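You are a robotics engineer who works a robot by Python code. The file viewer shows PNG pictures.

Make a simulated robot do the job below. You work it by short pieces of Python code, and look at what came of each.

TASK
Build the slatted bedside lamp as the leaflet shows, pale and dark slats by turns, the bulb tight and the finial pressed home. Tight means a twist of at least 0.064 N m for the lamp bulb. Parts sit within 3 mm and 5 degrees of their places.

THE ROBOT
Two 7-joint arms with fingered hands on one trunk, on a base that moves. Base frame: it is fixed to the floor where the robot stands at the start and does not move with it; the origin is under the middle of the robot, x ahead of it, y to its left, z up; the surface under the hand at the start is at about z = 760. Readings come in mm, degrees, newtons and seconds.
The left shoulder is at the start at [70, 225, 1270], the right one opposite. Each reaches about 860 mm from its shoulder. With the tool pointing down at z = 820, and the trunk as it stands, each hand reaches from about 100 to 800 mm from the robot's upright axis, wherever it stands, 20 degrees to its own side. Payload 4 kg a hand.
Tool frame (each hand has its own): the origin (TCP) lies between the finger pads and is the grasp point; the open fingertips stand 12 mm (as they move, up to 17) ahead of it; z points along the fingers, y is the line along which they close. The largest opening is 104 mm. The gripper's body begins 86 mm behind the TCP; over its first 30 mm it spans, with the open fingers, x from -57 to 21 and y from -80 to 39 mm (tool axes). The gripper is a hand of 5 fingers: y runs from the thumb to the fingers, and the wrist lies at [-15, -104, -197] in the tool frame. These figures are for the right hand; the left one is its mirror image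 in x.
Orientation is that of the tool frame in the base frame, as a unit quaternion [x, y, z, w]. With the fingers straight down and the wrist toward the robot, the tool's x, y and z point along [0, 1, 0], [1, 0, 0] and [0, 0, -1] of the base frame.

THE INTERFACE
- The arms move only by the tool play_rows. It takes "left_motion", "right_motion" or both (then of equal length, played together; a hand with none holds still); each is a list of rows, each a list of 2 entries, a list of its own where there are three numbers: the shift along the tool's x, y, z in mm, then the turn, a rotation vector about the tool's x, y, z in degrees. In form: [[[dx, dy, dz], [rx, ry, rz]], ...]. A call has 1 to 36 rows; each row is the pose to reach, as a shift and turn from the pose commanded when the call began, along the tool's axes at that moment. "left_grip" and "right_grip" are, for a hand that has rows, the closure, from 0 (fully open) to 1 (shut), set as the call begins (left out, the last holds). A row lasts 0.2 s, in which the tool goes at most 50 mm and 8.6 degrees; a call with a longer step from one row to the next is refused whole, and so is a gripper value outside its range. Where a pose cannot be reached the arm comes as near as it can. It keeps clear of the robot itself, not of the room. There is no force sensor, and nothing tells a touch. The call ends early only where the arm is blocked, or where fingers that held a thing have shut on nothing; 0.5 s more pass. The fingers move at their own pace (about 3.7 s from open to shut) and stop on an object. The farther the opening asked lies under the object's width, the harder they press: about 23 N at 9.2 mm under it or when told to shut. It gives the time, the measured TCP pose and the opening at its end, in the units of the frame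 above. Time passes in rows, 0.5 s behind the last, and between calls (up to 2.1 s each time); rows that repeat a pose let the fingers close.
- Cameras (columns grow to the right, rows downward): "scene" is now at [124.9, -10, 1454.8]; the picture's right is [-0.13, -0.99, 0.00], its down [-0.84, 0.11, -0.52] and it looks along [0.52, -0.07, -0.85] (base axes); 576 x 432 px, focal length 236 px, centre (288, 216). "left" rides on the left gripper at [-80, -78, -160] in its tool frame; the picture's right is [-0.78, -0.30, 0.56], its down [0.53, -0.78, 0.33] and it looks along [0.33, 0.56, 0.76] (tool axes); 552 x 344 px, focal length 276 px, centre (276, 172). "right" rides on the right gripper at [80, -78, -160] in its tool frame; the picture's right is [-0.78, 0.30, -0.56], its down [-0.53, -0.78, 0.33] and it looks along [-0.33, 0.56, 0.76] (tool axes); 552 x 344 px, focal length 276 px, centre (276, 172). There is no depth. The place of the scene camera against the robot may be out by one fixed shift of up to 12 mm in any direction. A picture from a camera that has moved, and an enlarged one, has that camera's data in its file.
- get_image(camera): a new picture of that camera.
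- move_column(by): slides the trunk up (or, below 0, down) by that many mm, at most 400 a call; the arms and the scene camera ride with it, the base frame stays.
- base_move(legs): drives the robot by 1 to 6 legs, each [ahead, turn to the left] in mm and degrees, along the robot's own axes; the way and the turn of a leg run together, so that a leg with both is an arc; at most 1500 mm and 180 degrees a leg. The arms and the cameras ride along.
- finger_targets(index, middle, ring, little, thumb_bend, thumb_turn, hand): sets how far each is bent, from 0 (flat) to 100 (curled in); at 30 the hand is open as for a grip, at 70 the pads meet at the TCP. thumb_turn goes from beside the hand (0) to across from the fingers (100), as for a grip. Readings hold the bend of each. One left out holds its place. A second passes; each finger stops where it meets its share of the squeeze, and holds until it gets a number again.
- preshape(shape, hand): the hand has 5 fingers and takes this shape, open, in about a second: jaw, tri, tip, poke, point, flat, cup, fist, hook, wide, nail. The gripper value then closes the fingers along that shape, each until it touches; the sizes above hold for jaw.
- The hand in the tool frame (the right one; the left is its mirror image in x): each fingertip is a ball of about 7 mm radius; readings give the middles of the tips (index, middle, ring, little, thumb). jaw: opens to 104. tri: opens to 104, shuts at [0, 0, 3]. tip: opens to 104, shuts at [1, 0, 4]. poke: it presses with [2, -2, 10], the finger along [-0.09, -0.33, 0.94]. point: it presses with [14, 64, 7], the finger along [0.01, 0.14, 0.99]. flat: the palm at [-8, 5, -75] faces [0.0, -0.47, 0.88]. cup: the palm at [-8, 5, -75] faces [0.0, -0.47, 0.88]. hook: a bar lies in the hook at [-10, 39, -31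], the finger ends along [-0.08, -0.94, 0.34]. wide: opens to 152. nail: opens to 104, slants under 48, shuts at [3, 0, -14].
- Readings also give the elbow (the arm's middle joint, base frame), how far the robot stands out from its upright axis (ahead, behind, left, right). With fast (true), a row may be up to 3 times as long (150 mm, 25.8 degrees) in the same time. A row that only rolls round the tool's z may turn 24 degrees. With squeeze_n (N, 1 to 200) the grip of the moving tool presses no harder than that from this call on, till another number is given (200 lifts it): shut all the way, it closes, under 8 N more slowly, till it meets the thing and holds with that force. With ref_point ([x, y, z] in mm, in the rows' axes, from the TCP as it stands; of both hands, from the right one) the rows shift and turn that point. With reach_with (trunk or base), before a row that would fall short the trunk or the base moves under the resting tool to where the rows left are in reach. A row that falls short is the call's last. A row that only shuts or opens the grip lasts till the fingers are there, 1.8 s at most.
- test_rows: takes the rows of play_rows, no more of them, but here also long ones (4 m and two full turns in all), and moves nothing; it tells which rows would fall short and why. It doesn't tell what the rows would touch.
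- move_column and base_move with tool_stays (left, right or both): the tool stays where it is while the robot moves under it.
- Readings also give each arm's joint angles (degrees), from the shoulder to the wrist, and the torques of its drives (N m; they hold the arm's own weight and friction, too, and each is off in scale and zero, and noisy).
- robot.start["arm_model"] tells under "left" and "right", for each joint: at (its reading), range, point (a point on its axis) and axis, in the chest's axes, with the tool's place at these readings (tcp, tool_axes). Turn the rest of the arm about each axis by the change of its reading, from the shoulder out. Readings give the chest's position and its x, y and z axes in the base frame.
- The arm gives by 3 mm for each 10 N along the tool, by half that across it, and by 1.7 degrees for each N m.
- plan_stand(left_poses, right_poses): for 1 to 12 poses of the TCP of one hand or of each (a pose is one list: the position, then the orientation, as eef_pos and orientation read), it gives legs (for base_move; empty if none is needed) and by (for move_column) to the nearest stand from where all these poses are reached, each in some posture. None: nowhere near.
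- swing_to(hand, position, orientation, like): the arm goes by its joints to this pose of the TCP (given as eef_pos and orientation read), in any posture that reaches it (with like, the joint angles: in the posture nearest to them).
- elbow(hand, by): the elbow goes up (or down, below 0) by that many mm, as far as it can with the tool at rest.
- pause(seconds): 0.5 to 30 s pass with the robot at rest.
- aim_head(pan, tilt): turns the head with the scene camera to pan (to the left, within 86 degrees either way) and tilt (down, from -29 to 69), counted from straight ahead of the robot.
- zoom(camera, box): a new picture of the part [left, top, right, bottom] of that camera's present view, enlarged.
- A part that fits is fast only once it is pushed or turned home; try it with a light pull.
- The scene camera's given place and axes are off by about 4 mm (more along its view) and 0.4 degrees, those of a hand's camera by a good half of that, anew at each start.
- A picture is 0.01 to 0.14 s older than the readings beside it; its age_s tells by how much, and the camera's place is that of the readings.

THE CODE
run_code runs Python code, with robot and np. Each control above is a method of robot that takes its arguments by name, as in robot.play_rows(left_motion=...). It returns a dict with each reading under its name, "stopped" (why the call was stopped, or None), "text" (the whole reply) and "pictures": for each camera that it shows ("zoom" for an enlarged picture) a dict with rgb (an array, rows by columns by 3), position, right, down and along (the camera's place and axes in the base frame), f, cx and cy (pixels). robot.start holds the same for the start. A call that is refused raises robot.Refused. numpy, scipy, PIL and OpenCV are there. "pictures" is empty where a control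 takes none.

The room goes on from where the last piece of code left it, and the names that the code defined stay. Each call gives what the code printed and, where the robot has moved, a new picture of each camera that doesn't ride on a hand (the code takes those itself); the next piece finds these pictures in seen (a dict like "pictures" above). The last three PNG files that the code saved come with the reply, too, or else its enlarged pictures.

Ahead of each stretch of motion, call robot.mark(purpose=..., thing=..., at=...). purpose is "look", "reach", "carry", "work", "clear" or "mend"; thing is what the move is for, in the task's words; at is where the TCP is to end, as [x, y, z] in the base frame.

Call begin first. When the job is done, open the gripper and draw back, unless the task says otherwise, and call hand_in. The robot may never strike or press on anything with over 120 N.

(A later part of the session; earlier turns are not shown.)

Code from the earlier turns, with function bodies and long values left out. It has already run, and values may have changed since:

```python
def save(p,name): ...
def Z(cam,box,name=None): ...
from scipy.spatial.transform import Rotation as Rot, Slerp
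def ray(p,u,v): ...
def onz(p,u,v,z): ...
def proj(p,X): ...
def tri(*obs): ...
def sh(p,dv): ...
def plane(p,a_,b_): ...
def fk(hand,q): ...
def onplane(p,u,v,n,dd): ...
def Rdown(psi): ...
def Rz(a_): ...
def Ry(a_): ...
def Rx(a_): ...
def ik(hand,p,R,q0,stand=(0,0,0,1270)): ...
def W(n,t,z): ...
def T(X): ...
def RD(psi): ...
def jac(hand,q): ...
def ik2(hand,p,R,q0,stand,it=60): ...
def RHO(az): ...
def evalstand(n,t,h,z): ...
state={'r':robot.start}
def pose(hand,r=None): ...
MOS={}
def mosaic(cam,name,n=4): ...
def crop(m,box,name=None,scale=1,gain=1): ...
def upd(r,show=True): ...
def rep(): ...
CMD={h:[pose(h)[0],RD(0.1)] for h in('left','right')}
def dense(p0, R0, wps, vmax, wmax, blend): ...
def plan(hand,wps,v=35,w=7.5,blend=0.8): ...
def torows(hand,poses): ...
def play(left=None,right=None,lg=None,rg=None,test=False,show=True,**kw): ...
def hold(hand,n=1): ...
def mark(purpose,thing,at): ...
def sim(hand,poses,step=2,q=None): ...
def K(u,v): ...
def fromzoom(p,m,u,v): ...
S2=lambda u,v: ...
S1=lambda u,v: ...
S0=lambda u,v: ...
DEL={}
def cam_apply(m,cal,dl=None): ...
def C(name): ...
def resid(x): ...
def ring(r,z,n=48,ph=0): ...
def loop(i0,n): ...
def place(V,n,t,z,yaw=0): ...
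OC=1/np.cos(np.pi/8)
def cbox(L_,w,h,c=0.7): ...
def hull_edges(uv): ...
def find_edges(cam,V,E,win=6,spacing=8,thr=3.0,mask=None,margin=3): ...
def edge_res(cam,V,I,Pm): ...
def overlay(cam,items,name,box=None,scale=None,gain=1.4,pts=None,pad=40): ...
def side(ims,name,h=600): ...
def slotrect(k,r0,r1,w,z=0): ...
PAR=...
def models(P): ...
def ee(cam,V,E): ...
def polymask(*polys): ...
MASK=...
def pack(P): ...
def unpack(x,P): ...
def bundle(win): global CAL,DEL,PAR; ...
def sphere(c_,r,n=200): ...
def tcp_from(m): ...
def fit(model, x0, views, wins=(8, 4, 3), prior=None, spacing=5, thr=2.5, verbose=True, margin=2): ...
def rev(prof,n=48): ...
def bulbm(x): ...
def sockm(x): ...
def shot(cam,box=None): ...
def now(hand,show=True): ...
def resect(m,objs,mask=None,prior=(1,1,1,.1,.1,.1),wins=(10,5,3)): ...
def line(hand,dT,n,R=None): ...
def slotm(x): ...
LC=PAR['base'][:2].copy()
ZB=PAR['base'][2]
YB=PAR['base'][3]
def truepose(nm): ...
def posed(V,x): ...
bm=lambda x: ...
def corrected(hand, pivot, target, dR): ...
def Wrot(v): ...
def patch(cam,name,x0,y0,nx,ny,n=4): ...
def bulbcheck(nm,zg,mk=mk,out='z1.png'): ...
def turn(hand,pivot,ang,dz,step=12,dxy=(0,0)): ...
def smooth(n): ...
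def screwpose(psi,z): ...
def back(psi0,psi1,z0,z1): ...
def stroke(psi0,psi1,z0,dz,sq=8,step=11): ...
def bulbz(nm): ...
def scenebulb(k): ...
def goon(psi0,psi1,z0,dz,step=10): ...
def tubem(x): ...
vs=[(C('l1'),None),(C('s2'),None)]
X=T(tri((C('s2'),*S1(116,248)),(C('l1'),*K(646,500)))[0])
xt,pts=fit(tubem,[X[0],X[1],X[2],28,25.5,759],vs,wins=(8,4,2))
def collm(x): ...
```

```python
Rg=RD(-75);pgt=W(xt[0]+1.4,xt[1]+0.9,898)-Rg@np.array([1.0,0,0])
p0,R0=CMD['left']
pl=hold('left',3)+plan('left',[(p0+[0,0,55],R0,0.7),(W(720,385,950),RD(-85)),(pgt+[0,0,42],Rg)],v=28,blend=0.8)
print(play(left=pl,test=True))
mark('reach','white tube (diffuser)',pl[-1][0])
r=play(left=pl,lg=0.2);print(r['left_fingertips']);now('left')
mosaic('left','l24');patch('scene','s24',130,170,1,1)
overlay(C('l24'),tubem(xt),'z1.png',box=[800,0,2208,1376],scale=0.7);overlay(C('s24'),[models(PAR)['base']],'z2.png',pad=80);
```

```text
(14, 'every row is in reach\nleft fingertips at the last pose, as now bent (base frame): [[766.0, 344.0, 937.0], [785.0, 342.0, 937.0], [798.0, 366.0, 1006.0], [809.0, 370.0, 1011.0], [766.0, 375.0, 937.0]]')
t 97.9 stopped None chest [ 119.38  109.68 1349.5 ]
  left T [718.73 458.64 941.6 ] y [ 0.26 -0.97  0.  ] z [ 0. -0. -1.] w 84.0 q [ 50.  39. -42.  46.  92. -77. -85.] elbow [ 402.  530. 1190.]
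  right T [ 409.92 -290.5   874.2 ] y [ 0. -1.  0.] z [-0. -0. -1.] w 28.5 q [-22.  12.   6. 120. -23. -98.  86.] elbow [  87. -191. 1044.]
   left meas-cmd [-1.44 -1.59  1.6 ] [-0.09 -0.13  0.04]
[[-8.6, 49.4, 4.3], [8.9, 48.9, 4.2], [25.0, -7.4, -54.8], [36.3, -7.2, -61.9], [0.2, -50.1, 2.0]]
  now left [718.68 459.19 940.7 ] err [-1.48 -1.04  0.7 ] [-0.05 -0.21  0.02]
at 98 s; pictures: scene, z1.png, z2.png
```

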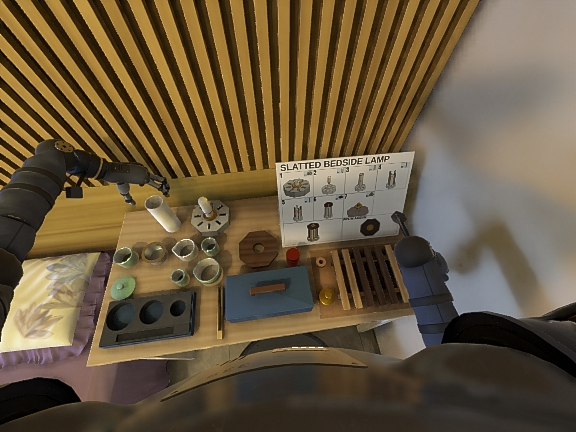

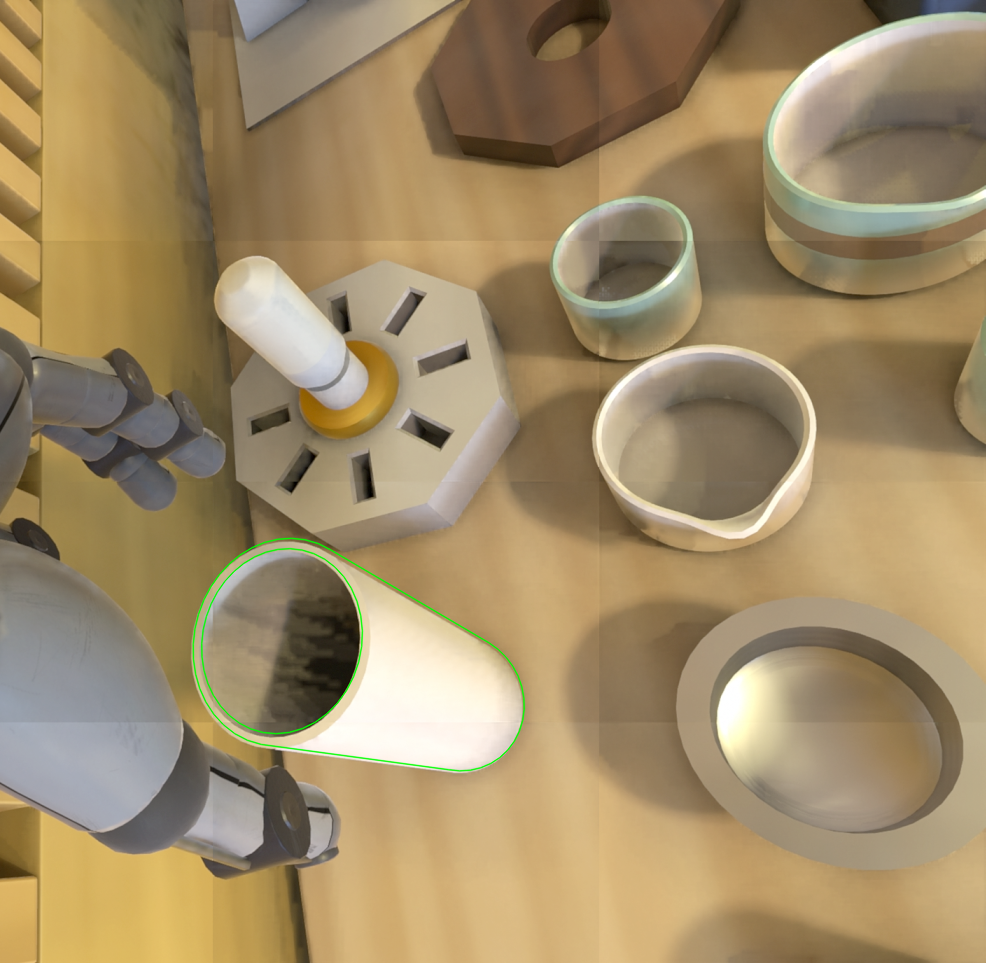

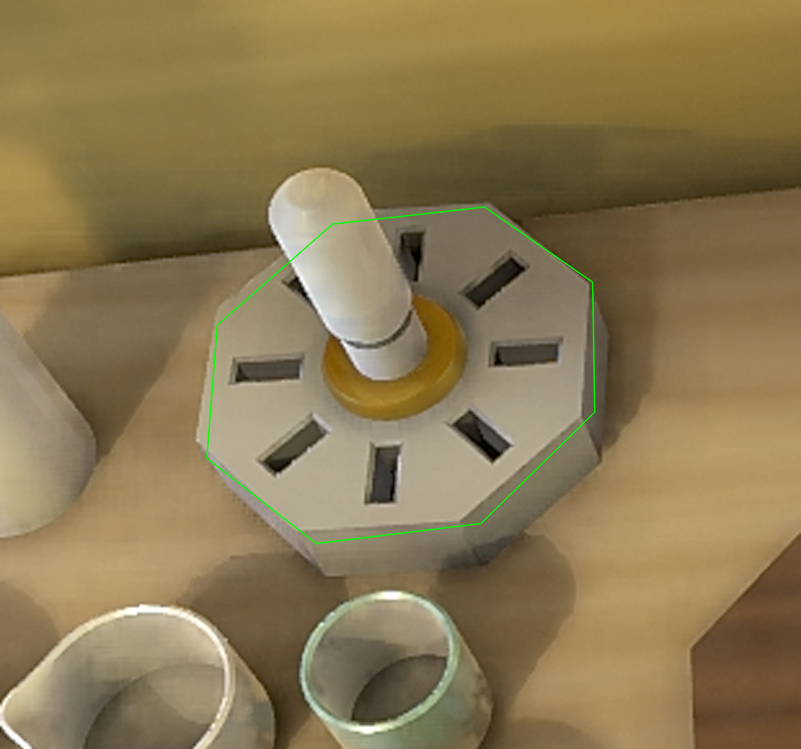

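```python
BASEV=np.vstack([ring(66.08*OC,0,8,22.5)]+[slotrect(k,32.35,57.66,11.33) for k in range(8)]);BASEE=loop(0,8)+sum([loop(8+4*k,4) for k in range(8)],[])
_models=models
def models(P):
    M=_models(P);M['base']=(place(BASEV,*P['base'][:4]),BASEE);M['tube0']=tubem(xt)[0];return M
patch('scene','s24',150,170,1,1)
DEL['s24']=resect(MOS['s24'],['cap','tube0'],prior=(.7,.7,.7,.05,.05,.05),wins=(5,3));DEL['l24']=resect(MOS['l24'],['cap','tube0'],prior=(.7,.7,.7,.05,.05,.05));print(DEL['s24'],DEL['l24'],T(truepose('l24')[0]-CMD['left'][0]))
basem=lambda x:[(place(BASEV,x[0],x[1],ZB,x[2]),BASEE)]
xB,pts=fit(basem,[LC[0]+4,LC[1]+1.5,YB-3.5],[(C('s24'),None),(C('l24'),None)],wins=(6,4,2),thr=1.5)
PAR['base'][[0,1,3]]=xB;LC=xB[:2].copy();YB=xB[2]
side([overlay(C(n),basem(xB),None) for n in('s24','l24')],'z1.png')
fit(bm,[LC[0],LC[1],830,0,0],[(C('s24'),None),(C('l24'),None)],wins=(6,3),thr=1.5)
pgt=pgt+W(0,0.3,0)
pl=plan('left',[(pgt,Rg)],v=15,blend=0.5)
mark('reach','white tube (diffuser)',pgt)
r=play(left=pl,lg=0.3,show=False)
r=play(left=hold('left',4),lg=1,squeeze_n=10);print(r['left_fingertips'])
mosaic('left','l25');DEL['l25']=resect(MOS['l25'],['base'],prior=(.7,.7,.7,.05,.05,.05))
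overlay(C('l25'),tubem(xt),'z2.png',pad=200);
```

```text
[ 0.17 -0.04 -0.04  0.    0.01  0.  ] [ 0.6  -0.83 -0.28  0.02 -0.01 -0.04] [-2.38 -1.66  0.87]
fit [725.66 315.97  -3.11] +- [0.02 0.02 0.03] ['v0/0 n154 0.24', 'v1/0 n488 0.15']
fit [725.8  315.71 829.83  -0.03   0.05] +- [0.11 0.17 0.17 0.26 0.16] ['v0/0 n48 0.22', 'v1/0 n102 0.16']
   left meas-cmd [-1.87 -0.94  0.3 ] [-0.09 -0.13  0.04]
t 101.5 stopped None chest [ 119.45  109.9  1349.5 ]
  left T [718.3  459.59 898.  ] y [ 0.26 -0.97  0.  ] z [ 0. -0. -1.] w 47.4 q [ 50.  34. -42.  37.  92. -74. -92.] elbow [ 410.  509. 1182.]
  right T [ 410.   -290.38  874.3 ] y [ 0. -1.  0.] z [-0. -0. -1.] w 28.5 q [-22.  12.   6. 120. -23. -98.  86.] elbow [  87. -191. 1044.]
   left meas-cmd [-1.87 -0.94  0.  ] [-0.09 -0.13  0.04]
[[-8.6, 27.3, 3.4], [9.1, 29.3, 4.5], [23.9, -6.7, -62.7], [36.1, -7.1, -67.9], [0.3, -36.4, 3.0]]
at 102 s; pictures: scene, z1.png, z2.png
```

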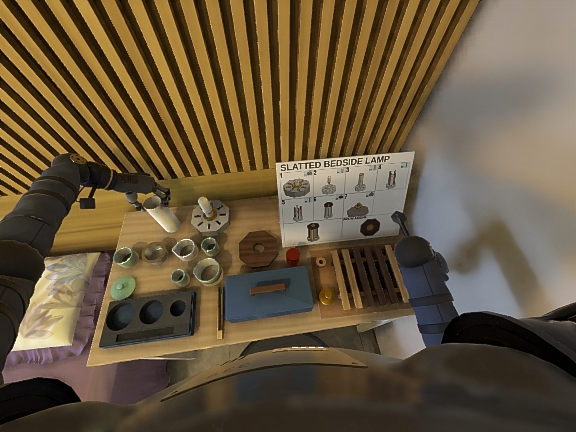

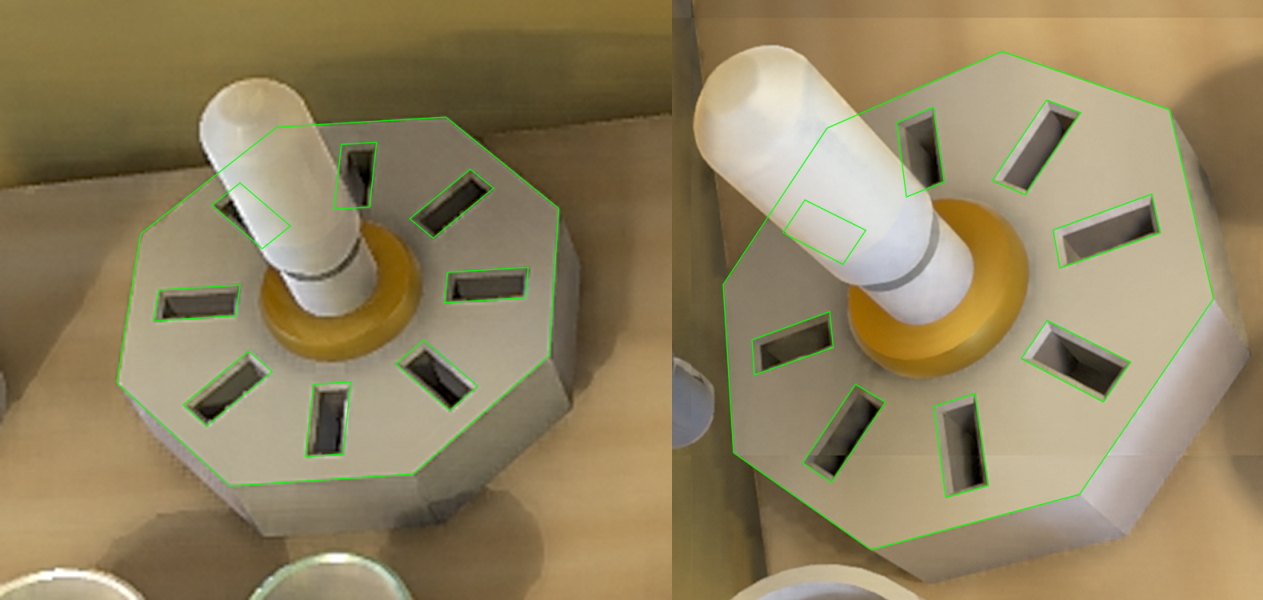

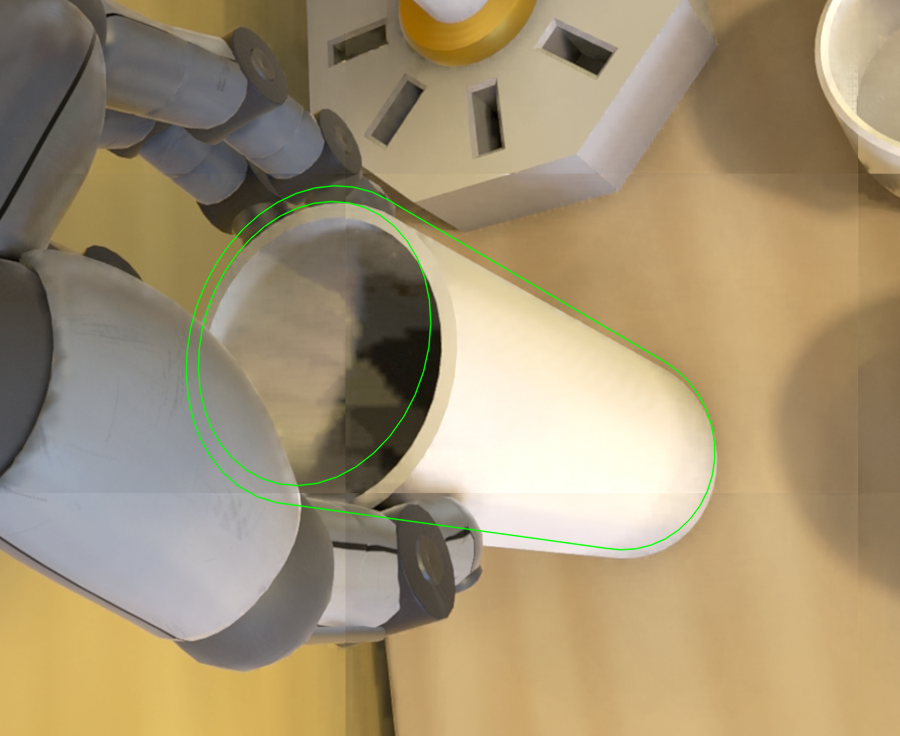

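```python
TV=np.vstack([ring(28.34,152.5,40),ring(28.34,0,40),ring(25.28,152.5,40)])
tm=lambda x:[(posed(TV,x),'hull'),(posed(TV,x),loop(80,40))]
x25,_=fit(tm,[719,462,760,-1,0],[(C('l25'),None)],prior=[5,5,.5,3,3],wins=(20,10,5,3))
p,R=truepose('l25');tin=(posed(np.array([[0,0,0],[0,0,135.]]),x25)-p)@R;print(tin)
p0,R0=CMD['left'];tgt=W(LC[0]+1.8,LC[1]+1.1,1055)-R0@np.r_[tin[0,:2],0]
pl=plan('left',[(p0+[0,0,15],R0,0.4),(p0+[0,0,70],R0),(W(723,400,1062),R0),(tgt+[0,0,6],R0),(tgt,R0,0.5)],v=30,blend=0.8)
print(play(left=pl,test=True))
mark('carry','white tube (diffuser)',tgt)
r=play(left=pl);print(r['left_fingertips'])
def tubecheck(k,x0):
    ln,sn='l%d'%k,'s%d'%k
    patch('left',ln,210,160,2,2);patch('scene',sn,150,150,1,2)
    DEL[ln]=resect(MOS[ln],['base'],prior=(.7,.7,.7,.05,.05,.05),wins=(6,3));DEL[sn]=resect(MOS[sn],['base','cap'],prior=(.7,.7,.7,.05,.05,.05),wins=(4,2))
    print(DEL[ln],DEL[sn],'true-cmd',T(truepose(ln)[0]-CMD['left'][0]))
    x,pts=fit(tm,x0,[(C(ln),None),(C(sn),None)],wins=(14,8,4,3))
    side([overlay(C(n),tm(x)+basem(xB),None) for n in(ln,sn)],'z1.png',700);return x
x26=tubecheck(26,[LC[0],LC[1],917,x25[3],x25[4]])
```

```text
fit [719.85 461.91 759.92  -0.71  -0.62] +- [0.05 0.04 0.09 0.02 0.02] ['v0/0 n213 0.27', 'v0/1 n119 0.79']
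[[  2.41  -1.79 138.6 ]
 [  1.83  -3.44   3.61]]
(13, 'every row is in reach\nleft fingertips at the last pose, as now bent (base frame): [[754.0, 185.0, 1051.0], [772.0, 187.0, 1051.0], [782.0, 224.0, 1118.0], [794.0, 226.0, 1124.0], [755.0, 250.0, 1052.0]]')
t 105.2 stopped None chest [ 119.37  110.49 1350.5 ]
  left T [ 722.88  316.   1053.2 ] y [ 0.26 -0.97  0.  ] z [ 0. -0. -1.] w 47.5 q [ 56.  37. -47.  73.  88. -77. -53.] elbow [ 420.  524. 1208.]
  right T [ 409.91 -290.4   874.3 ] y [ 0. -1.  0.] z [-0. -0. -1.] w 28.5 q [-22.  13.   6. 120. -23. -98.  86.] elbow [  90. -187. 1043.]
   left meas-cmd [-2.72  1.29 -1.8 ] [-0.09 -0.13  0.04]
[[-8.6, 27.3, 3.4], [9.1, 29.3, 4.5], [24.2, -4.8, -64.4], [37.4, -5.6, -70.7], [0.3, -36.4, 3.0]]
[-0.39 -0.85  0.58  0.04 -0.02 -0.  ] [ 0.16 -0.05 -0.01  0.    0.01 -0.  ] true-cmd [-2.52  0.41 -0.46]
fit [725.52 317.29 915.86  -0.67  -0.64] +- [0.05 0.04 0.07 0.02 0.02] ['v0/0 n216 0.25', 'v0/1 n114 0.73', 'v1/0 n101 0.28', 'v1/1 n40 0.39']
at 105 s; pictures: scene, z1.png
```

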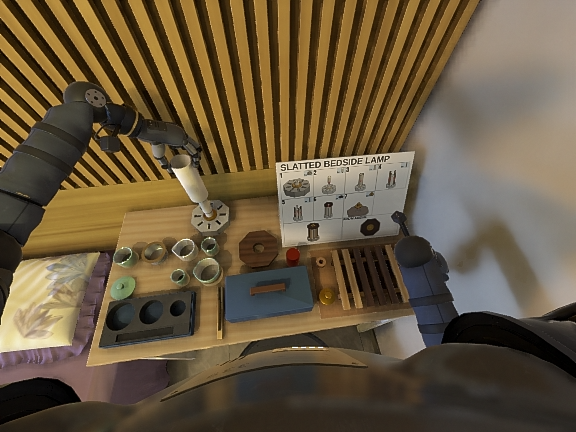

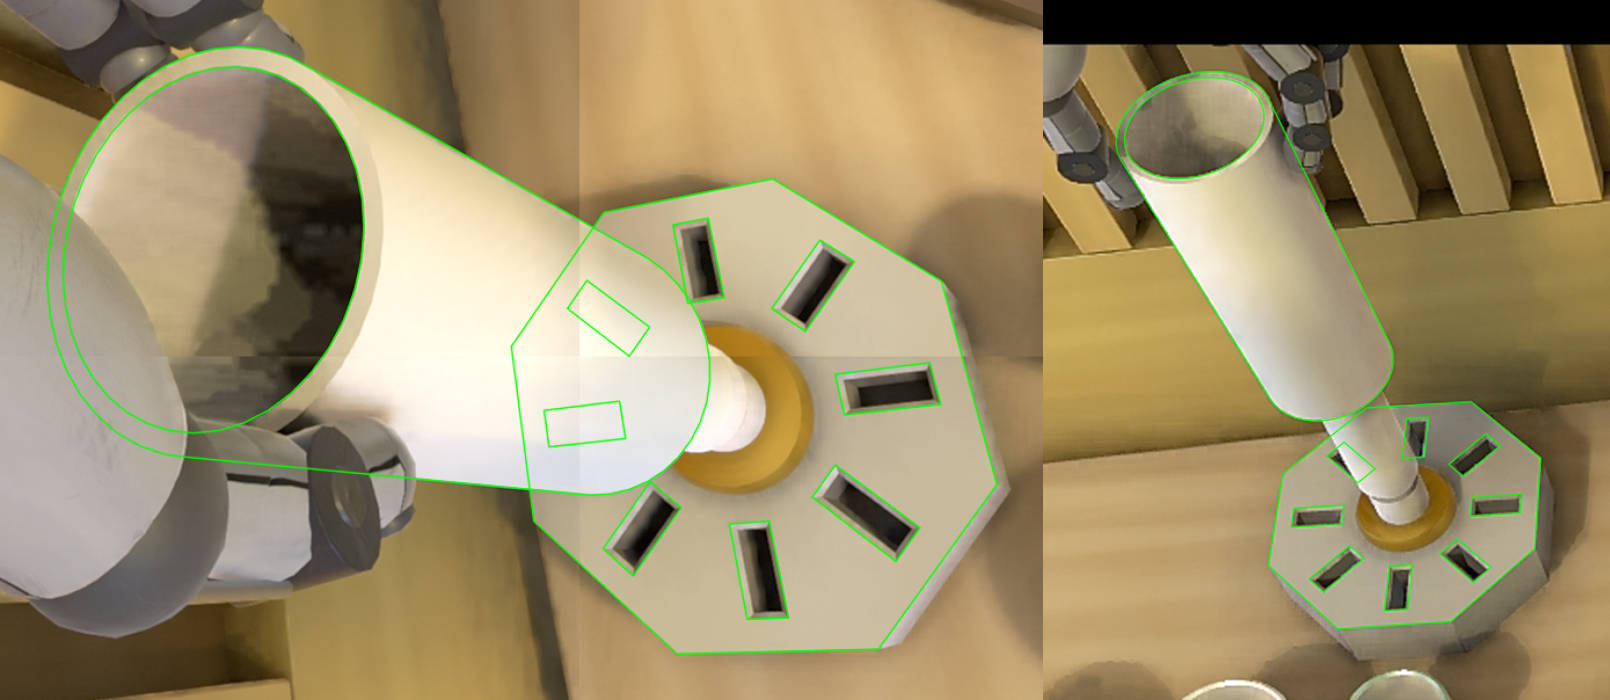

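```python
bot=W(*x26[:3]);dR=Wrot([-x26[3],-x26[4],0])
w1=corrected('left',bot,W(LC[0],LC[1]+0.4,880),dR);w2=corrected('left',bot,W(LC[0]-0.3,LC[1]+0.8,812),dR);w3=corrected('left',bot,W(LC[0]-0.3,LC[1]+0.8,ZB-1.0),dR)
pl=plan('left',[(*w1,1),(*w2,1),(*w3,0.25)],v=20,blend=0.6)
mark('carry','white tube (diffuser)',pl[-1][0])
r=play(left=pl);print(r['left_fingertips'],r['left_joint torques'])
x27=tubecheck(27,[LC[0],LC[1],ZB,0,0])
```

```text
t 108.1 stopped None chest [ 119.47  110.5  1350.5 ]
  left T [724.87 313.95 932.4 ] y [ 0.26 -0.97 -0.01] z [-0.01  0.01 -1.  ] w 47.5 q [ 49.  30. -48.  59.  85. -68. -66.] elbow [ 416.  489. 1166.]
  right T [ 410.   -290.38  874.3 ] y [ 0. -1.  0.] z [-0. -0. -1.] w 28.5 q [-22.  13.   6. 120. -23. -98.  86.] elbow [  90. -187. 1043.]
   left meas-cmd [-2.13  1.38  0.21] [-0.01  0.19  0.04]
[[-8.6, 27.3, 3.4], [9.1, 29.3, 4.5], [24.2, -4.8, -64.4], [37.4, -5.6, -70.7], [0.3, -36.4, 3.0]] [21.76, 3.04, 4.64, 4.77, 0.66, 0.16, -0.05]
[ 0.71  0.32 -0.14 -0.01  0.02 -0.01] [ 0.13 -0.03 -0.01  0.    0.01 -0.  ] true-cmd [-2.18  0.54  0.6 ]
fit [725.7  316.72 794.09  -0.07  -0.01] +- [0.05 0.04 0.08 0.02 0.02] ['v0/0 n219 0.27', 'v0/1 n114 0.71', 'v1/0 n86 0.19', 'v1/1 n40 0.29']
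at 108 s; pictures: scene, z1.png
```

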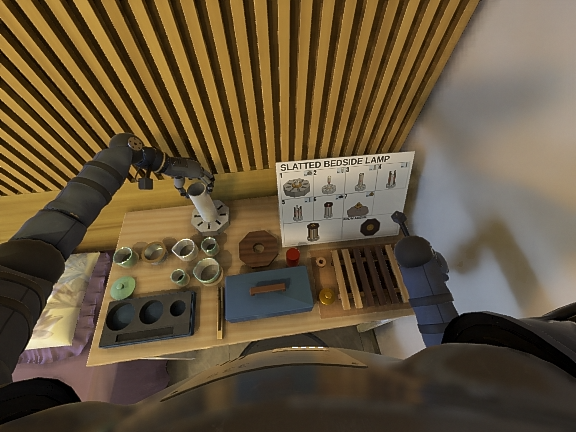

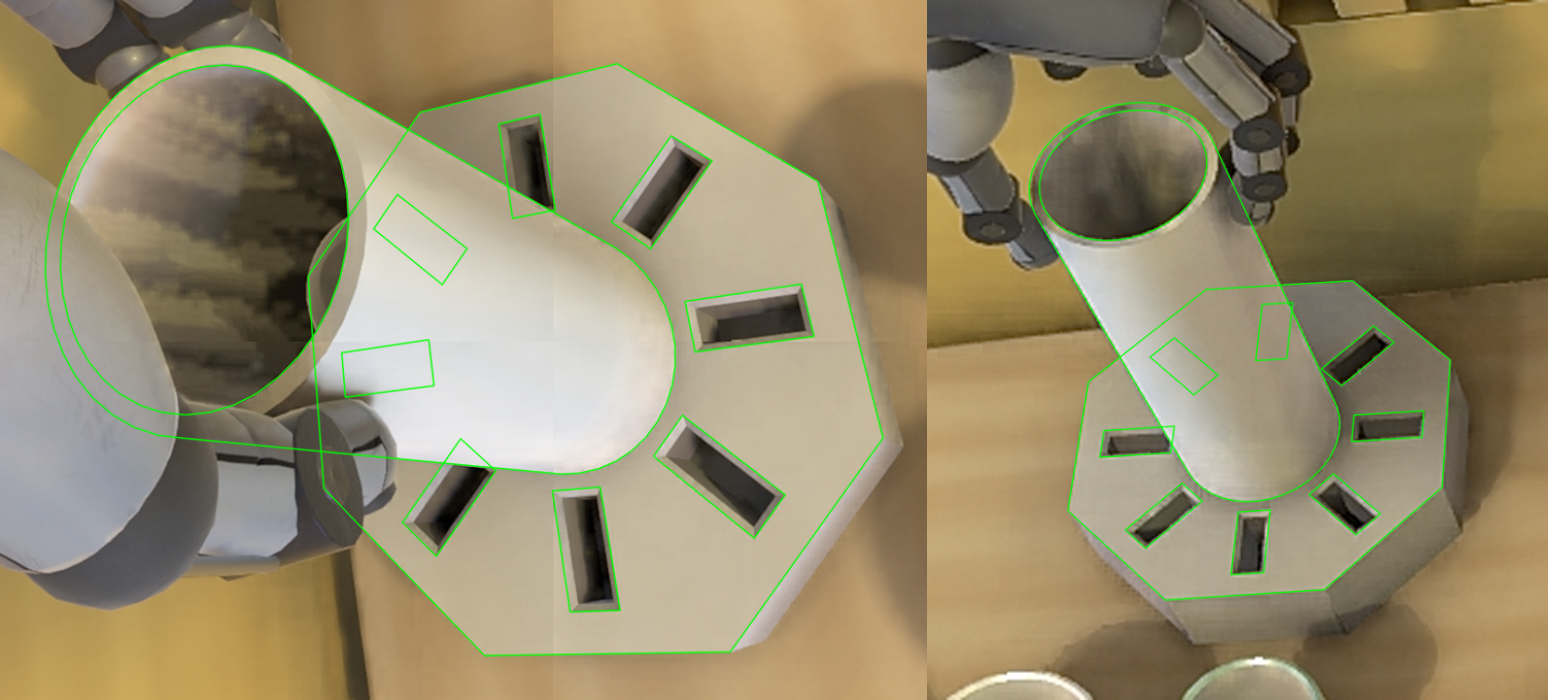

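```python
HO=np.array([560.,130.]);ZTOP=1065.;AZ=105.;GOFF=15.
def RH(az,r_): return Rz(az)@RD(-90)@Ry(r_)
def slatgrasp(i):
    s_=PAR['sl'];n,t,yw=s_[4+3*i:7+3*i];R=RD(-90+yw)
    return W(n,t,s_[3]+3.5)-R@np.array([GOFF,0,0]),R
PHO=W(HO[0],HO[1],ZTOP-95-GOFF)-RH(AZ,90)@np.array([0,0,3.5])
def to_ho(p,R):
    pt=T(p);ph=T(PHO);mid=lambda k,z:W(pt[0]+(ph[0]-pt[0])*k,pt[1]+(ph[1]-pt[1])*k,z)
    return [(p+[0,0,10],R,0.25),(p+[0,0,35],R,0.7),(mid(0.35,870),RH(45,15)),(mid(0.7,920),RH(85,48)),(PHO,RH(AZ,90))]
for i in (5,0):
    p,R=slatgrasp(i);pr=dense(p,R,to_ho(p,R),35,7.8,0.9);print(len(pr));sim('right',pr,2)
p0,R0=CMD['left']
pl=hold('left',2)+plan('left',[(p0+[0,0,45],R0,0.7),(W(660,245,1050),RD(AZ-180)),(W(HO[0],HO[1],ZTOP+35),RD(AZ-180))])
sim('left',pl,3);print(play(left=pl,test=True))
```

```text
24
[ 424. -289.  782.] [-19.  16.  -2. 101. -22. -87. 100.] 0.0 [ 108. -207. 1044.]
[ 425. -287.  802.] [-19.  16.  -1. 105. -22. -90.  98.] 0.0 [ 104. -207. 1045.]
[ 435. -257.  828.] [-23.  16.  -3. 113. -22. -87.  93.] 0.0 [  87. -205. 1050.]
[ 450. -210.  845.] [-26.  16.  -6. 119. -23. -78.  86.] 0.0 [  68. -203. 1056.]
[ 465. -164.  862.] [-28.  16.  -9. 123. -21. -68.  77.] 0.0 [  56. -201. 1061.]
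[ 480. -119.  878.] [-29.  16.  -8. 125. -11. -58.  66.] 0.0 [  50. -201. 1064.]
[494. -75. 893.] [-29.  16.  -6. 124.   7. -50.  52.] 0.0 [  55. -203. 1062.]
[509. -32. 908.] [-25.  16.  -5. 120.  30. -45.  34.] 0.0 [  74. -204. 1054.]
[523.  12. 923.] [-19.  16.  -6. 113.  53. -44.  17.] 0.0 [ 105. -203. 1044.]
[537.  54. 934.] [-12.  16. -10. 103.  75. -44.   6.] 0.0 [ 143. -201. 1035.]
[551.  95. 946.] [ -4.  15. -16.  90.  98. -46.  -7.] 0.0 [ 188. -197. 1030.]
[560. 124. 954.] [  3.  15. -23.  79. 116. -49. -17.] 0.0 [ 227. -190. 1031.]
[561. 127. 955.] [  4.  14. -24.  78. 117. -49. -18.] 0.0 [ 231. -189. 1031.]
24
[ 427. -100.  782.] [  -7.   13.  -36.   98.  -24. -107.  125.] 0.0 [ 167. -176. 1027.]
[428. -99. 802.] [  -7.   13.  -35.  102.  -24. -110.  123.] 0.0 [ 165. -179. 1027.]
[438. -83. 828.] [  -9.   13.  -36.  109.  -29. -107.  115.] 0.0 [ 152. -179. 1028.]
[453. -57. 845.] [-13.  13. -37. 114. -34. -97. 104.] 0.0 [ 133. -179. 1031.]
[468. -32. 862.] [-16.  14. -36. 118. -35. -85.  94.] 0.0 [ 114. -181. 1036.]
[482.  -7. 878.] [-20.  14. -31. 121. -29. -70.  83.] 0.0 [  96. -185. 1041.]
[496.  16. 893.] [-22.  15. -25. 122. -13. -55.  70.] 0.0 [  87. -190. 1045.]
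[510.  40. 908.] [-21.  15. -19. 120.  11. -44.  51.] 0.0 [  95. -194. 1044.]
[524.  64. 923.] [-16.  15. -16. 113.  41. -40.  28.] 0.0 [ 118. -197. 1038.]
[537.  87. 934.] [-11.  15. -15. 103.  70. -40.  10.] 0.0 [ 150. -197. 1033.]
[551. 109. 946.] [ -3.  15. -19.  90.  98. -44.  -6.] 0.0 [ 192. -194. 1030.]
[560. 125. 954.] [  3.  15. -24.  79. 116. -49. -17.] 0.0 [ 228. -189. 1031.]
[561. 127. 955.] [  4.  14. -24.  78. 117. -49. -18.] 0.0 [ 231. -189. 1031.]
[727. 313. 932.] [ 43.  24. -31.  59.  70. -77. -68.] 0.0 [ 410.  461. 1139.]
[727. 313. 949.] [ 40.  16. -13.  61.  55. -87. -70.] 0.0 [ 408.  424. 1119.]
[ 694.  280. 1013.] [ 36.  16. -12.  80.  55. -95. -57.] 0.0 [ 393.  423. 1106.]
[ 636.  217. 1062.] [ 33.  15. -17. 100.  56. -99. -40.] 0.0 [ 379.  417. 1093.]
[ 574.  147. 1093.] [ 34.  14. -28. 113.  55. -99. -23.] 0.0 [ 382.  409. 1092.]
[ 560.  130. 1100.] [ 35.  14. -31. 115.  55. -99. -18.] 0.0 [ 386.  406. 1095.]
(15, 'every row is in reach\nleft fingertips at the last pose, as now bent (base frame): [[565.0, 24.0, 1096.0], [583.0, 26.0, 1096.0], [595.0, 61.0, 1165.0], [607.0, 63.0, 1171.0], [566.0, 89.0, 1097.0]]')
at 108 s; pictures: scene
```

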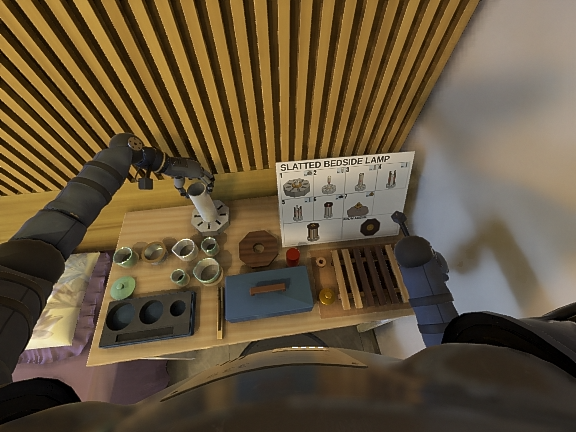

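```python
print('red top',T(tri((C('s2'),*S1(672,456)),(C('r1'),*K(147,650)))[0]),'handle',T(tri((C('s2'),*S1(500,592)),(C('l0'),*K(1081,552)))[0]),'box',T(tri((C('s2'),*S1(403,547)),(C('l0'),*K(906,511)))[0]))
pl=hold('left',2)+plan('left',[(p0+[0,0,45],R0)],v=20,blend=0.4)
mark('clear','white tube (diffuser)',pl[-1][0]);r=play(left=pl,lg=0.3,show=False)
pl=plan('left',[(W(690,280,1030),RD(AZ-180)),(W(HO[0],HO[1],ZTOP+35),RD(AZ-180))])
mark('reach','pale slat',pl[-1][0]);r=play(left=pl,lg=0.72,show=False)
pg,Rg=slatgrasp(5)
mark('reach','pale slat',pg)
r=upd(robot.preshape(shape='tri',hand='right'),False);print(r['right_fingertips'])
pr=plan('right',[(pg+[0,0,50],Rg),(pg+[0,0,17],Rg,0.6)],v=8,blend=0.8)
r=play(right=pr,rg=0.765);print(r['right_fingertips'])
def rackcheck(k,objs,out='z1.png',i=None):
    nm='r%d'%k;patch('right',nm,60,86,2,3);DEL[nm]=resect(MOS[nm],['sl%d'%j for j in objs],MASK['r2'],prior=(1,1,1,.07,.07,.07))
    p,R=truepose(nm);print(DEL[nm],'true',T(p),'true-cmd',T(p-CMD['right'][0]),T(np.degrees(Rot.from_matrix(R@CMD['right'][1].T).as_rotvec())))
    ft=np.array(state['r']['right_fingertips'])[[0,1,4]];M=models(PAR)
    overlay(C(nm),[(sphere(p+R@f_,7.3),'hull') for f_ in ft]+[M['sl%d'%j] for j in objs+([i] if i is not None else [])],out,box=[800,660,1320,1150]);return p,R
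rackcheck(28,[3,4,5,6,7]);
```

```text
red top [523.06  41.58 830.55] handle [428.   178.38 852.7 ] box [478.28 250.34 829.36]
   left meas-cmd [-0.56  0.18 -0.29] [-0.01  0.19  0.04]
   left meas-cmd [-3.65 -0.39  0.7 ] [0.09 0.13 0.15]
[[8.2, 58.1, 3.2], [-9.1, 57.8, 3.5], [-25.8, -8.4, -51.3], [-35.6, -8.0, -58.0], [0.4, -59.5, 2.0]]
t 117.5 stopped None chest [ 119.31  110.18 1350.8 ]
  left T [ 556.56  129.54 1100.5 ] y [ 0.26 -0.96 -0.  ] z [-0.  0. -1.] w 30.6 q [ 52.  32. -55. 116.  69. -77.  -6.] elbow [ 424.  495. 1182.]
  right T [ 424.73 -289.6   798.9 ] y [-0.01 -1.    0.  ] z [-0. -0. -1.] w 23.8 q [-19.  14.   1. 105. -23. -89.  96.] elbow [ 106. -196. 1039.]
   right meas-cmd [ 0.56 -1.09  0.6 ] [-0.01  0.23  0.38]
[[8.0, 19.6, 4.4], [-9.5, 19.0, 4.0], [-25.0, -6.0, -54.6], [-36.3, -8.2, -61.9], [-0.1, -19.7, 2.9]]
[-2.53 -0.06  0.58 -0.02 -0.03  0.07] true [ 425.37 -289.64  797.77] true-cmd [ 1.19 -1.12 -0.53] [0.03 0.17 0.38]
at 118 s; pictures: scene, z1.png
```

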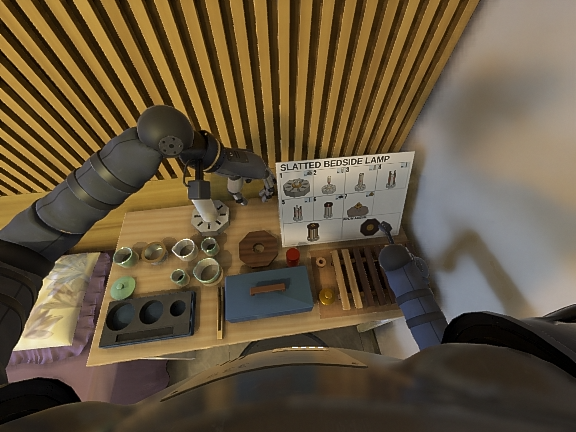

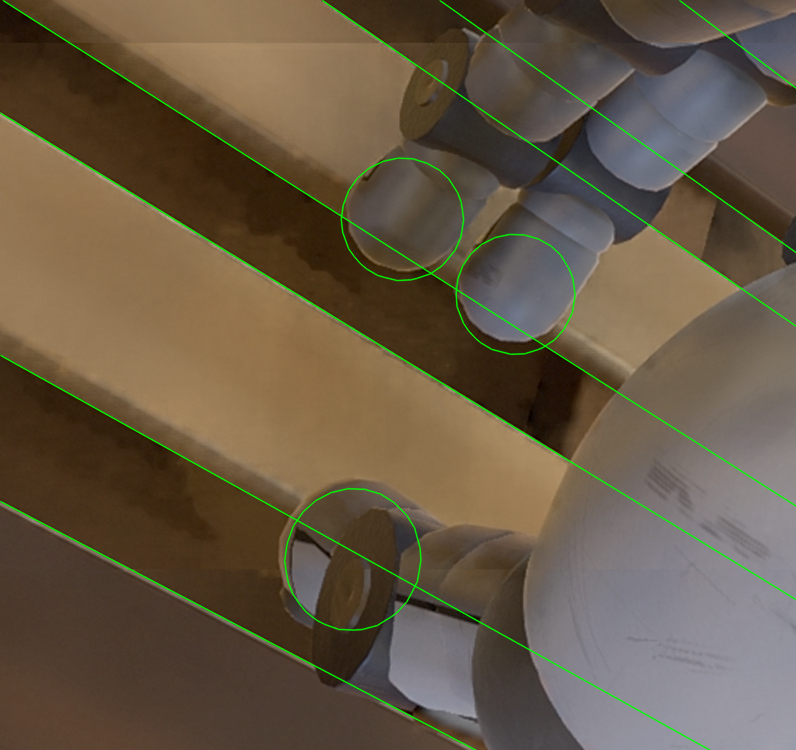

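```python
mosaic('left','l28');DEL['l28']=resect(MOS['l28'],['leaf','cap']+['sl%d'%i for i in range(5)],MASK['l3']);print(DEL['l28'],T(truepose('l28')[0]-CMD['left'][0]))
p,R=truepose('r28');ft=np.array(state['r']['right_fingertips'])[[0,1,4]];M=models(PAR)
its=[(sphere(p+R@f_,7.3),'hull') for f_ in ft]
i1=overlay(C('l28'),its,None,pad=40)
m=MOS['r2'];p2,R2=truepose('r2');i2=overlay(C('l3'),[(sphere(p2+R2@np.array(m['read']['right_fingertips'][4]),7.3),'hull')],None,pad=40)
side([i1,i2],'z1.png');crop(MOS['l28'],[0,0,2208,1376],'z2.png',0.55,gain=1.4);
```

```text
[0.35 0.54 0.04 0.12 0.02 0.03] [-3.65  0.04 -0.86]
at 118 s; pictures: z1.png, z2.png
```

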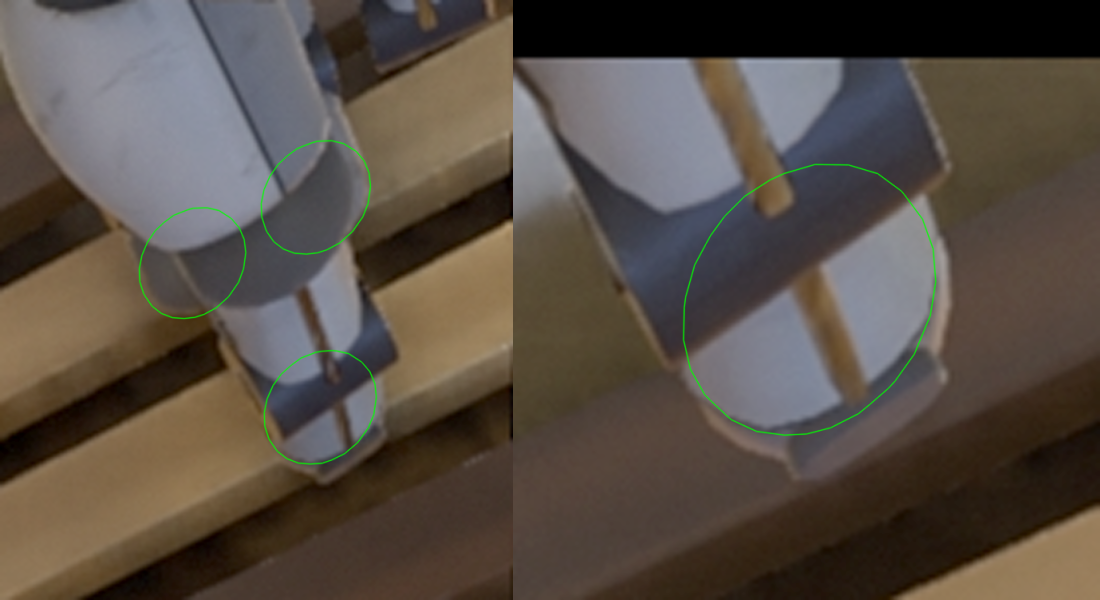

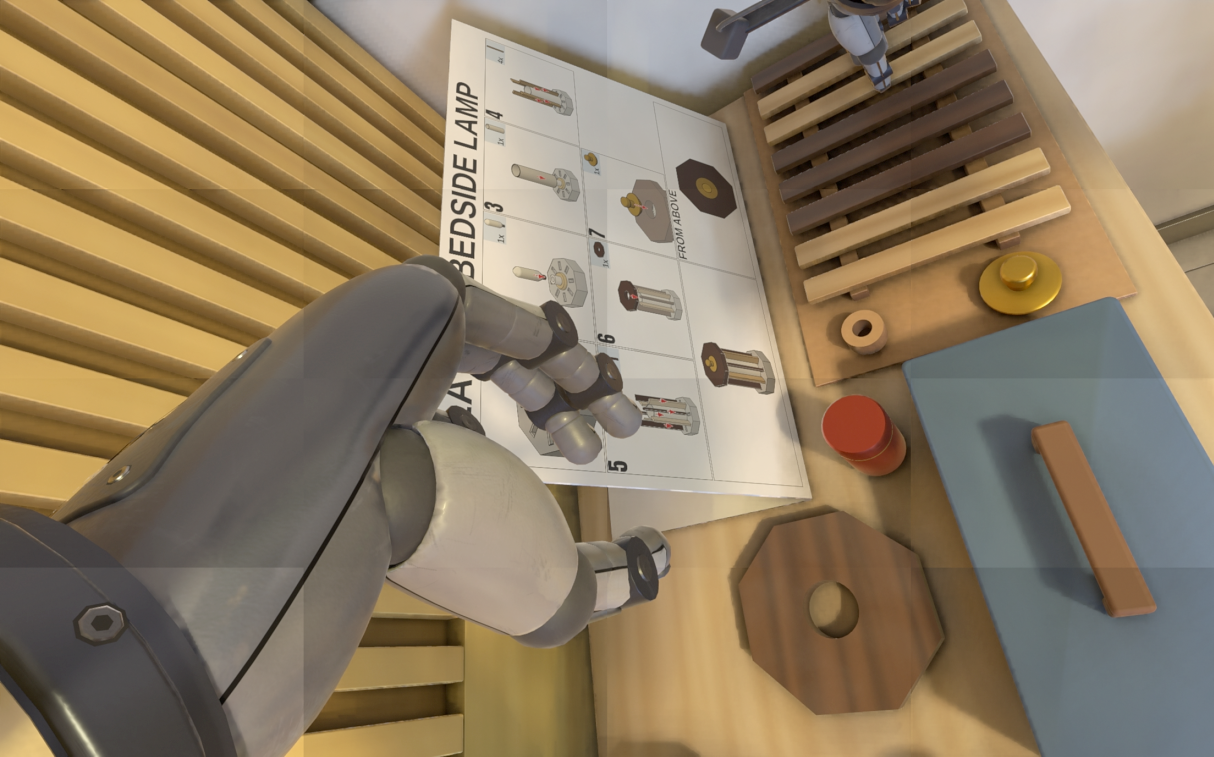

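```python
print(state['r']['right_joint torques'])
p0,R0=CMD['right'];R1=Wrot([0,0,-0.35])@R0
pr=plan('right',[(p0+W(0,0.8,-6),R1),(p0+W(0,0.8,-16.6),R1,0.7)],v=5,blend=0.3)
r=play(right=pr);print(r['right_fingertips'],r['right_joint torques'])
rackcheck(29,[3,4,5,6,7]);
```

```text
[2.65, 5.3, 1.16, 6.74, -0.78, -0.09, 0.13]
t 119.2 stopped None chest [ 118.96  112.05 1348.2 ]
  left T [ 556.01  131.38 1099.3 ] y [ 0.26 -0.96 -0.  ] z [-0. -0. -1.] w 30.6 q [ 52.  32. -55. 116.  69. -77.  -6.] elbow [ 424.  495. 1182.]
  right T [ 423.84 -287.5   785.6 ] y [-0.02 -1.    0.01] z [-0.   -0.01 -1.  ] w 23.0 q [-18.  13.   0. 102. -25. -87.  97.] elbow [ 108. -189. 1040.]
   right meas-cmd [-0.33  0.21  3.9 ] [-0.69  0.08  0.16]
[[9.1, 19.6, 4.1], [-10.3, 15.7, 3.3], [-25.0, -6.0, -54.6], [-36.3, -8.2, -61.9], [-0.1, -19.7, 2.9]] [1.06, 4.26, 1.15, 3.04, -0.03, -0.08, 0.04]
[-0.93  0.39  0.02  0.    0.02 -0.01] true [ 425.18 -287.35  785.19] true-cmd [1.01 0.36 3.49] [-0.6   0.04  0.22]
at 119 s; pictures: scene, z1.png
```

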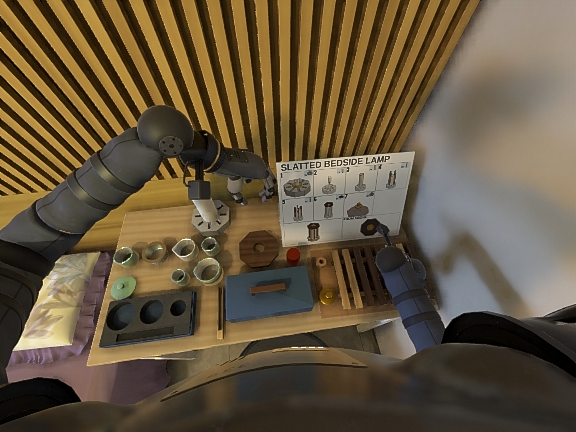

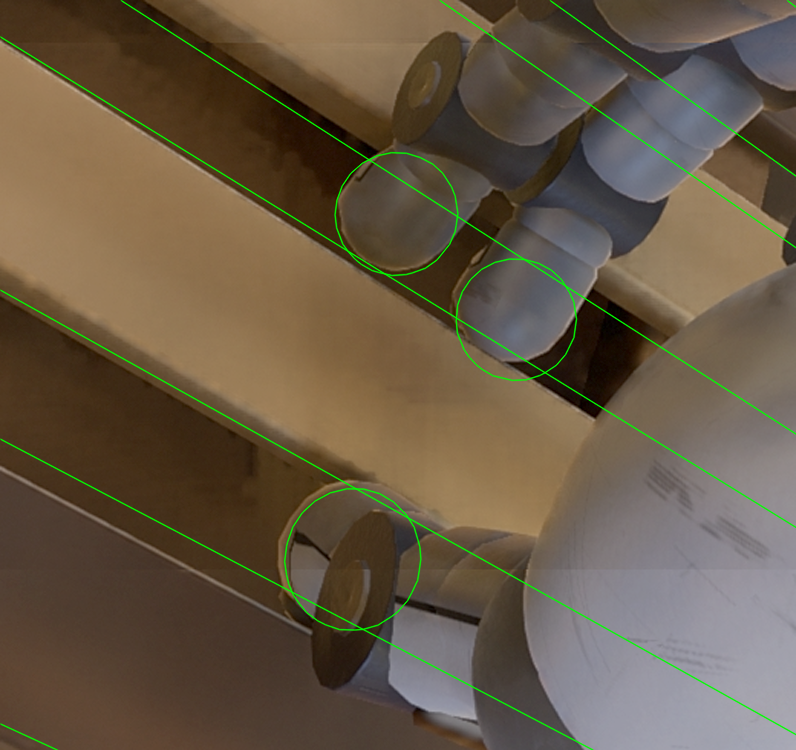

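```python
SLV=cbox(190.4,22.2,7.2)
def refit_slat(i,views,wins=(22,12,6,3),store=True):
    s_=PAR['sl'];x,_=fit(lambda x:[(place(SLV,x[0],x[1],s_[3],x[2]),'hull')],s_[4+3*i:7+3*i],views,wins=wins,spacing=10,thr=2)
    if store: s_[4+3*i:7+3*i]=x
    return x
DEL['r29']=resect(MOS['r29'],['sl3','sl7'],MASK['r2'],prior=(1,1,1,.07,.07,.07));print(T(truepose('r29')[0]))
for i in(4,5,6): print(PAR['sl'][4+3*i:7+3*i]);refit_slat(i,[(C('r29'),MASK['r2'])])
M=models(PAR)
overlay(C('r29'),[M['sl%d'%j] for j in range(3,8)],'z1.png',box=[240,344,1344,1376])
u=proj(shot('left'),truepose('r29')[0]);Z('left',[u[0]-40,0,u[0]+40,62],'z2.png')
Z('right',[240,170,320,260],'z3.png');
```

```text
[ 424.7  -287.33  785.18]
[ 439.59 -251.1    -1.17]
fit [ 438.99 -248.56   -1.7 ] +- [0.03 0.02 0.02] ['v0/0 n157 0.06']
[ 439.17 -288.82   -1.17]
fit [ 438.69 -287.65   -2.23] +- [0.04 0.03 0.03] ['v0/0 n162 0.06']
[ 438.4  -326.55   -1.17]
fit [ 437.96 -328.33   -0.97] +- [0.05 0.04 0.04] ['v0/0 n124 0.09']
at 119 s; pictures: z1.png, z2.png, z3.png
```

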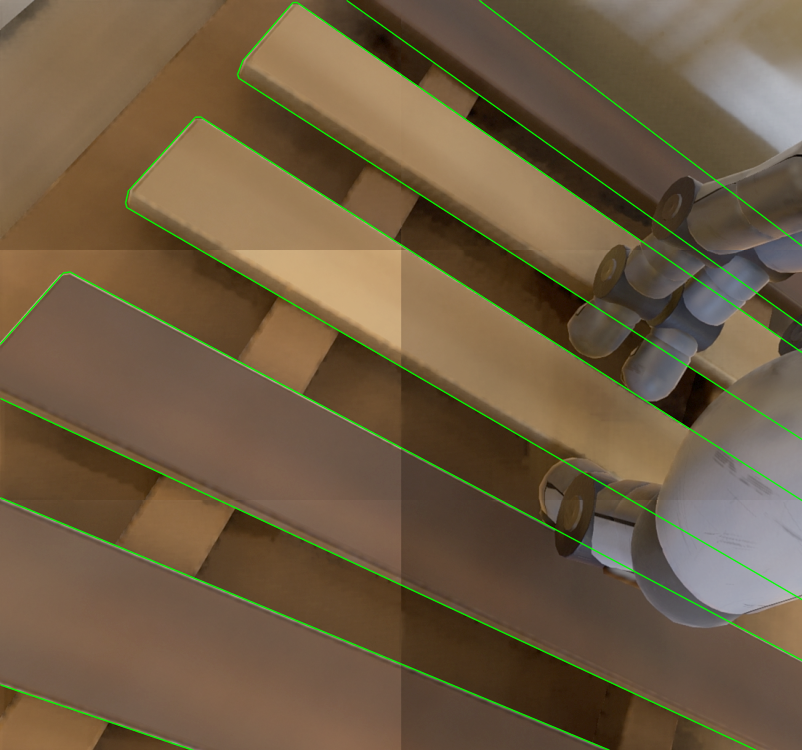

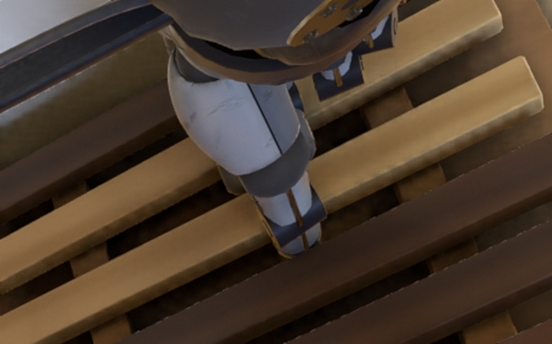

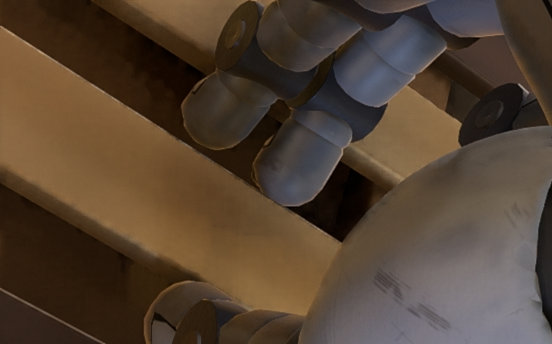

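```python
mark('reach','pale slat',CMD['right'][0])
r=play(right=line('right',(0,0,2.6),2)+line('right',(0,0,2.6),1),rg=0.685,show=False);print(r['right_grip_width'],r['right_fingertips'],r['right_joint torques'])
rackcheck(30,[3,7])
for i in(4,5,6): refit_slat(i,[(C('r30'),MASK['r2'])],wins=(26,14,6,3))
M=models(PAR);overlay(C('r30'),[M['sl%d'%j] for j in range(3,8)],'z1.png',box=[240,344,1344,1376]);
```

```text
right meas-cmd [ 0.93 -0.93 -0.6 ] [-0.12  0.11  0.28]
32.4 [[8.3, 22.8, 4.0], [-9.4, 26.5, 3.9], [-25.0, -6.0, -54.6], [-36.3, -8.2, -61.9], [0.0, -24.9, 2.8]] [2.05, 5.59, 1.21, 6.35, -0.64, -0.11, 0.02]
[-1.23  1.05  1.17 -0.02 -0.05 -0.05] true [ 423.17 -288.77  782.5 ] true-cmd [-1.   -1.05 -1.8 ] [0.04 0.19 0.22]
fit [ 437.39 -244.87   -3.14] +- [0.03 0.02 0.02] ['v0/0 n157 0.07']
fit [ 436.76 -287.42   -2.25] +- [0.04 0.03 0.03] ['v0/0 n163 0.16']
fit [ 436.76 -322.39   -5.44] +- [0.1  0.09 0.14] ['v0/0 n25 1.42']
at 120 s; pictures: scene, z1.png
```

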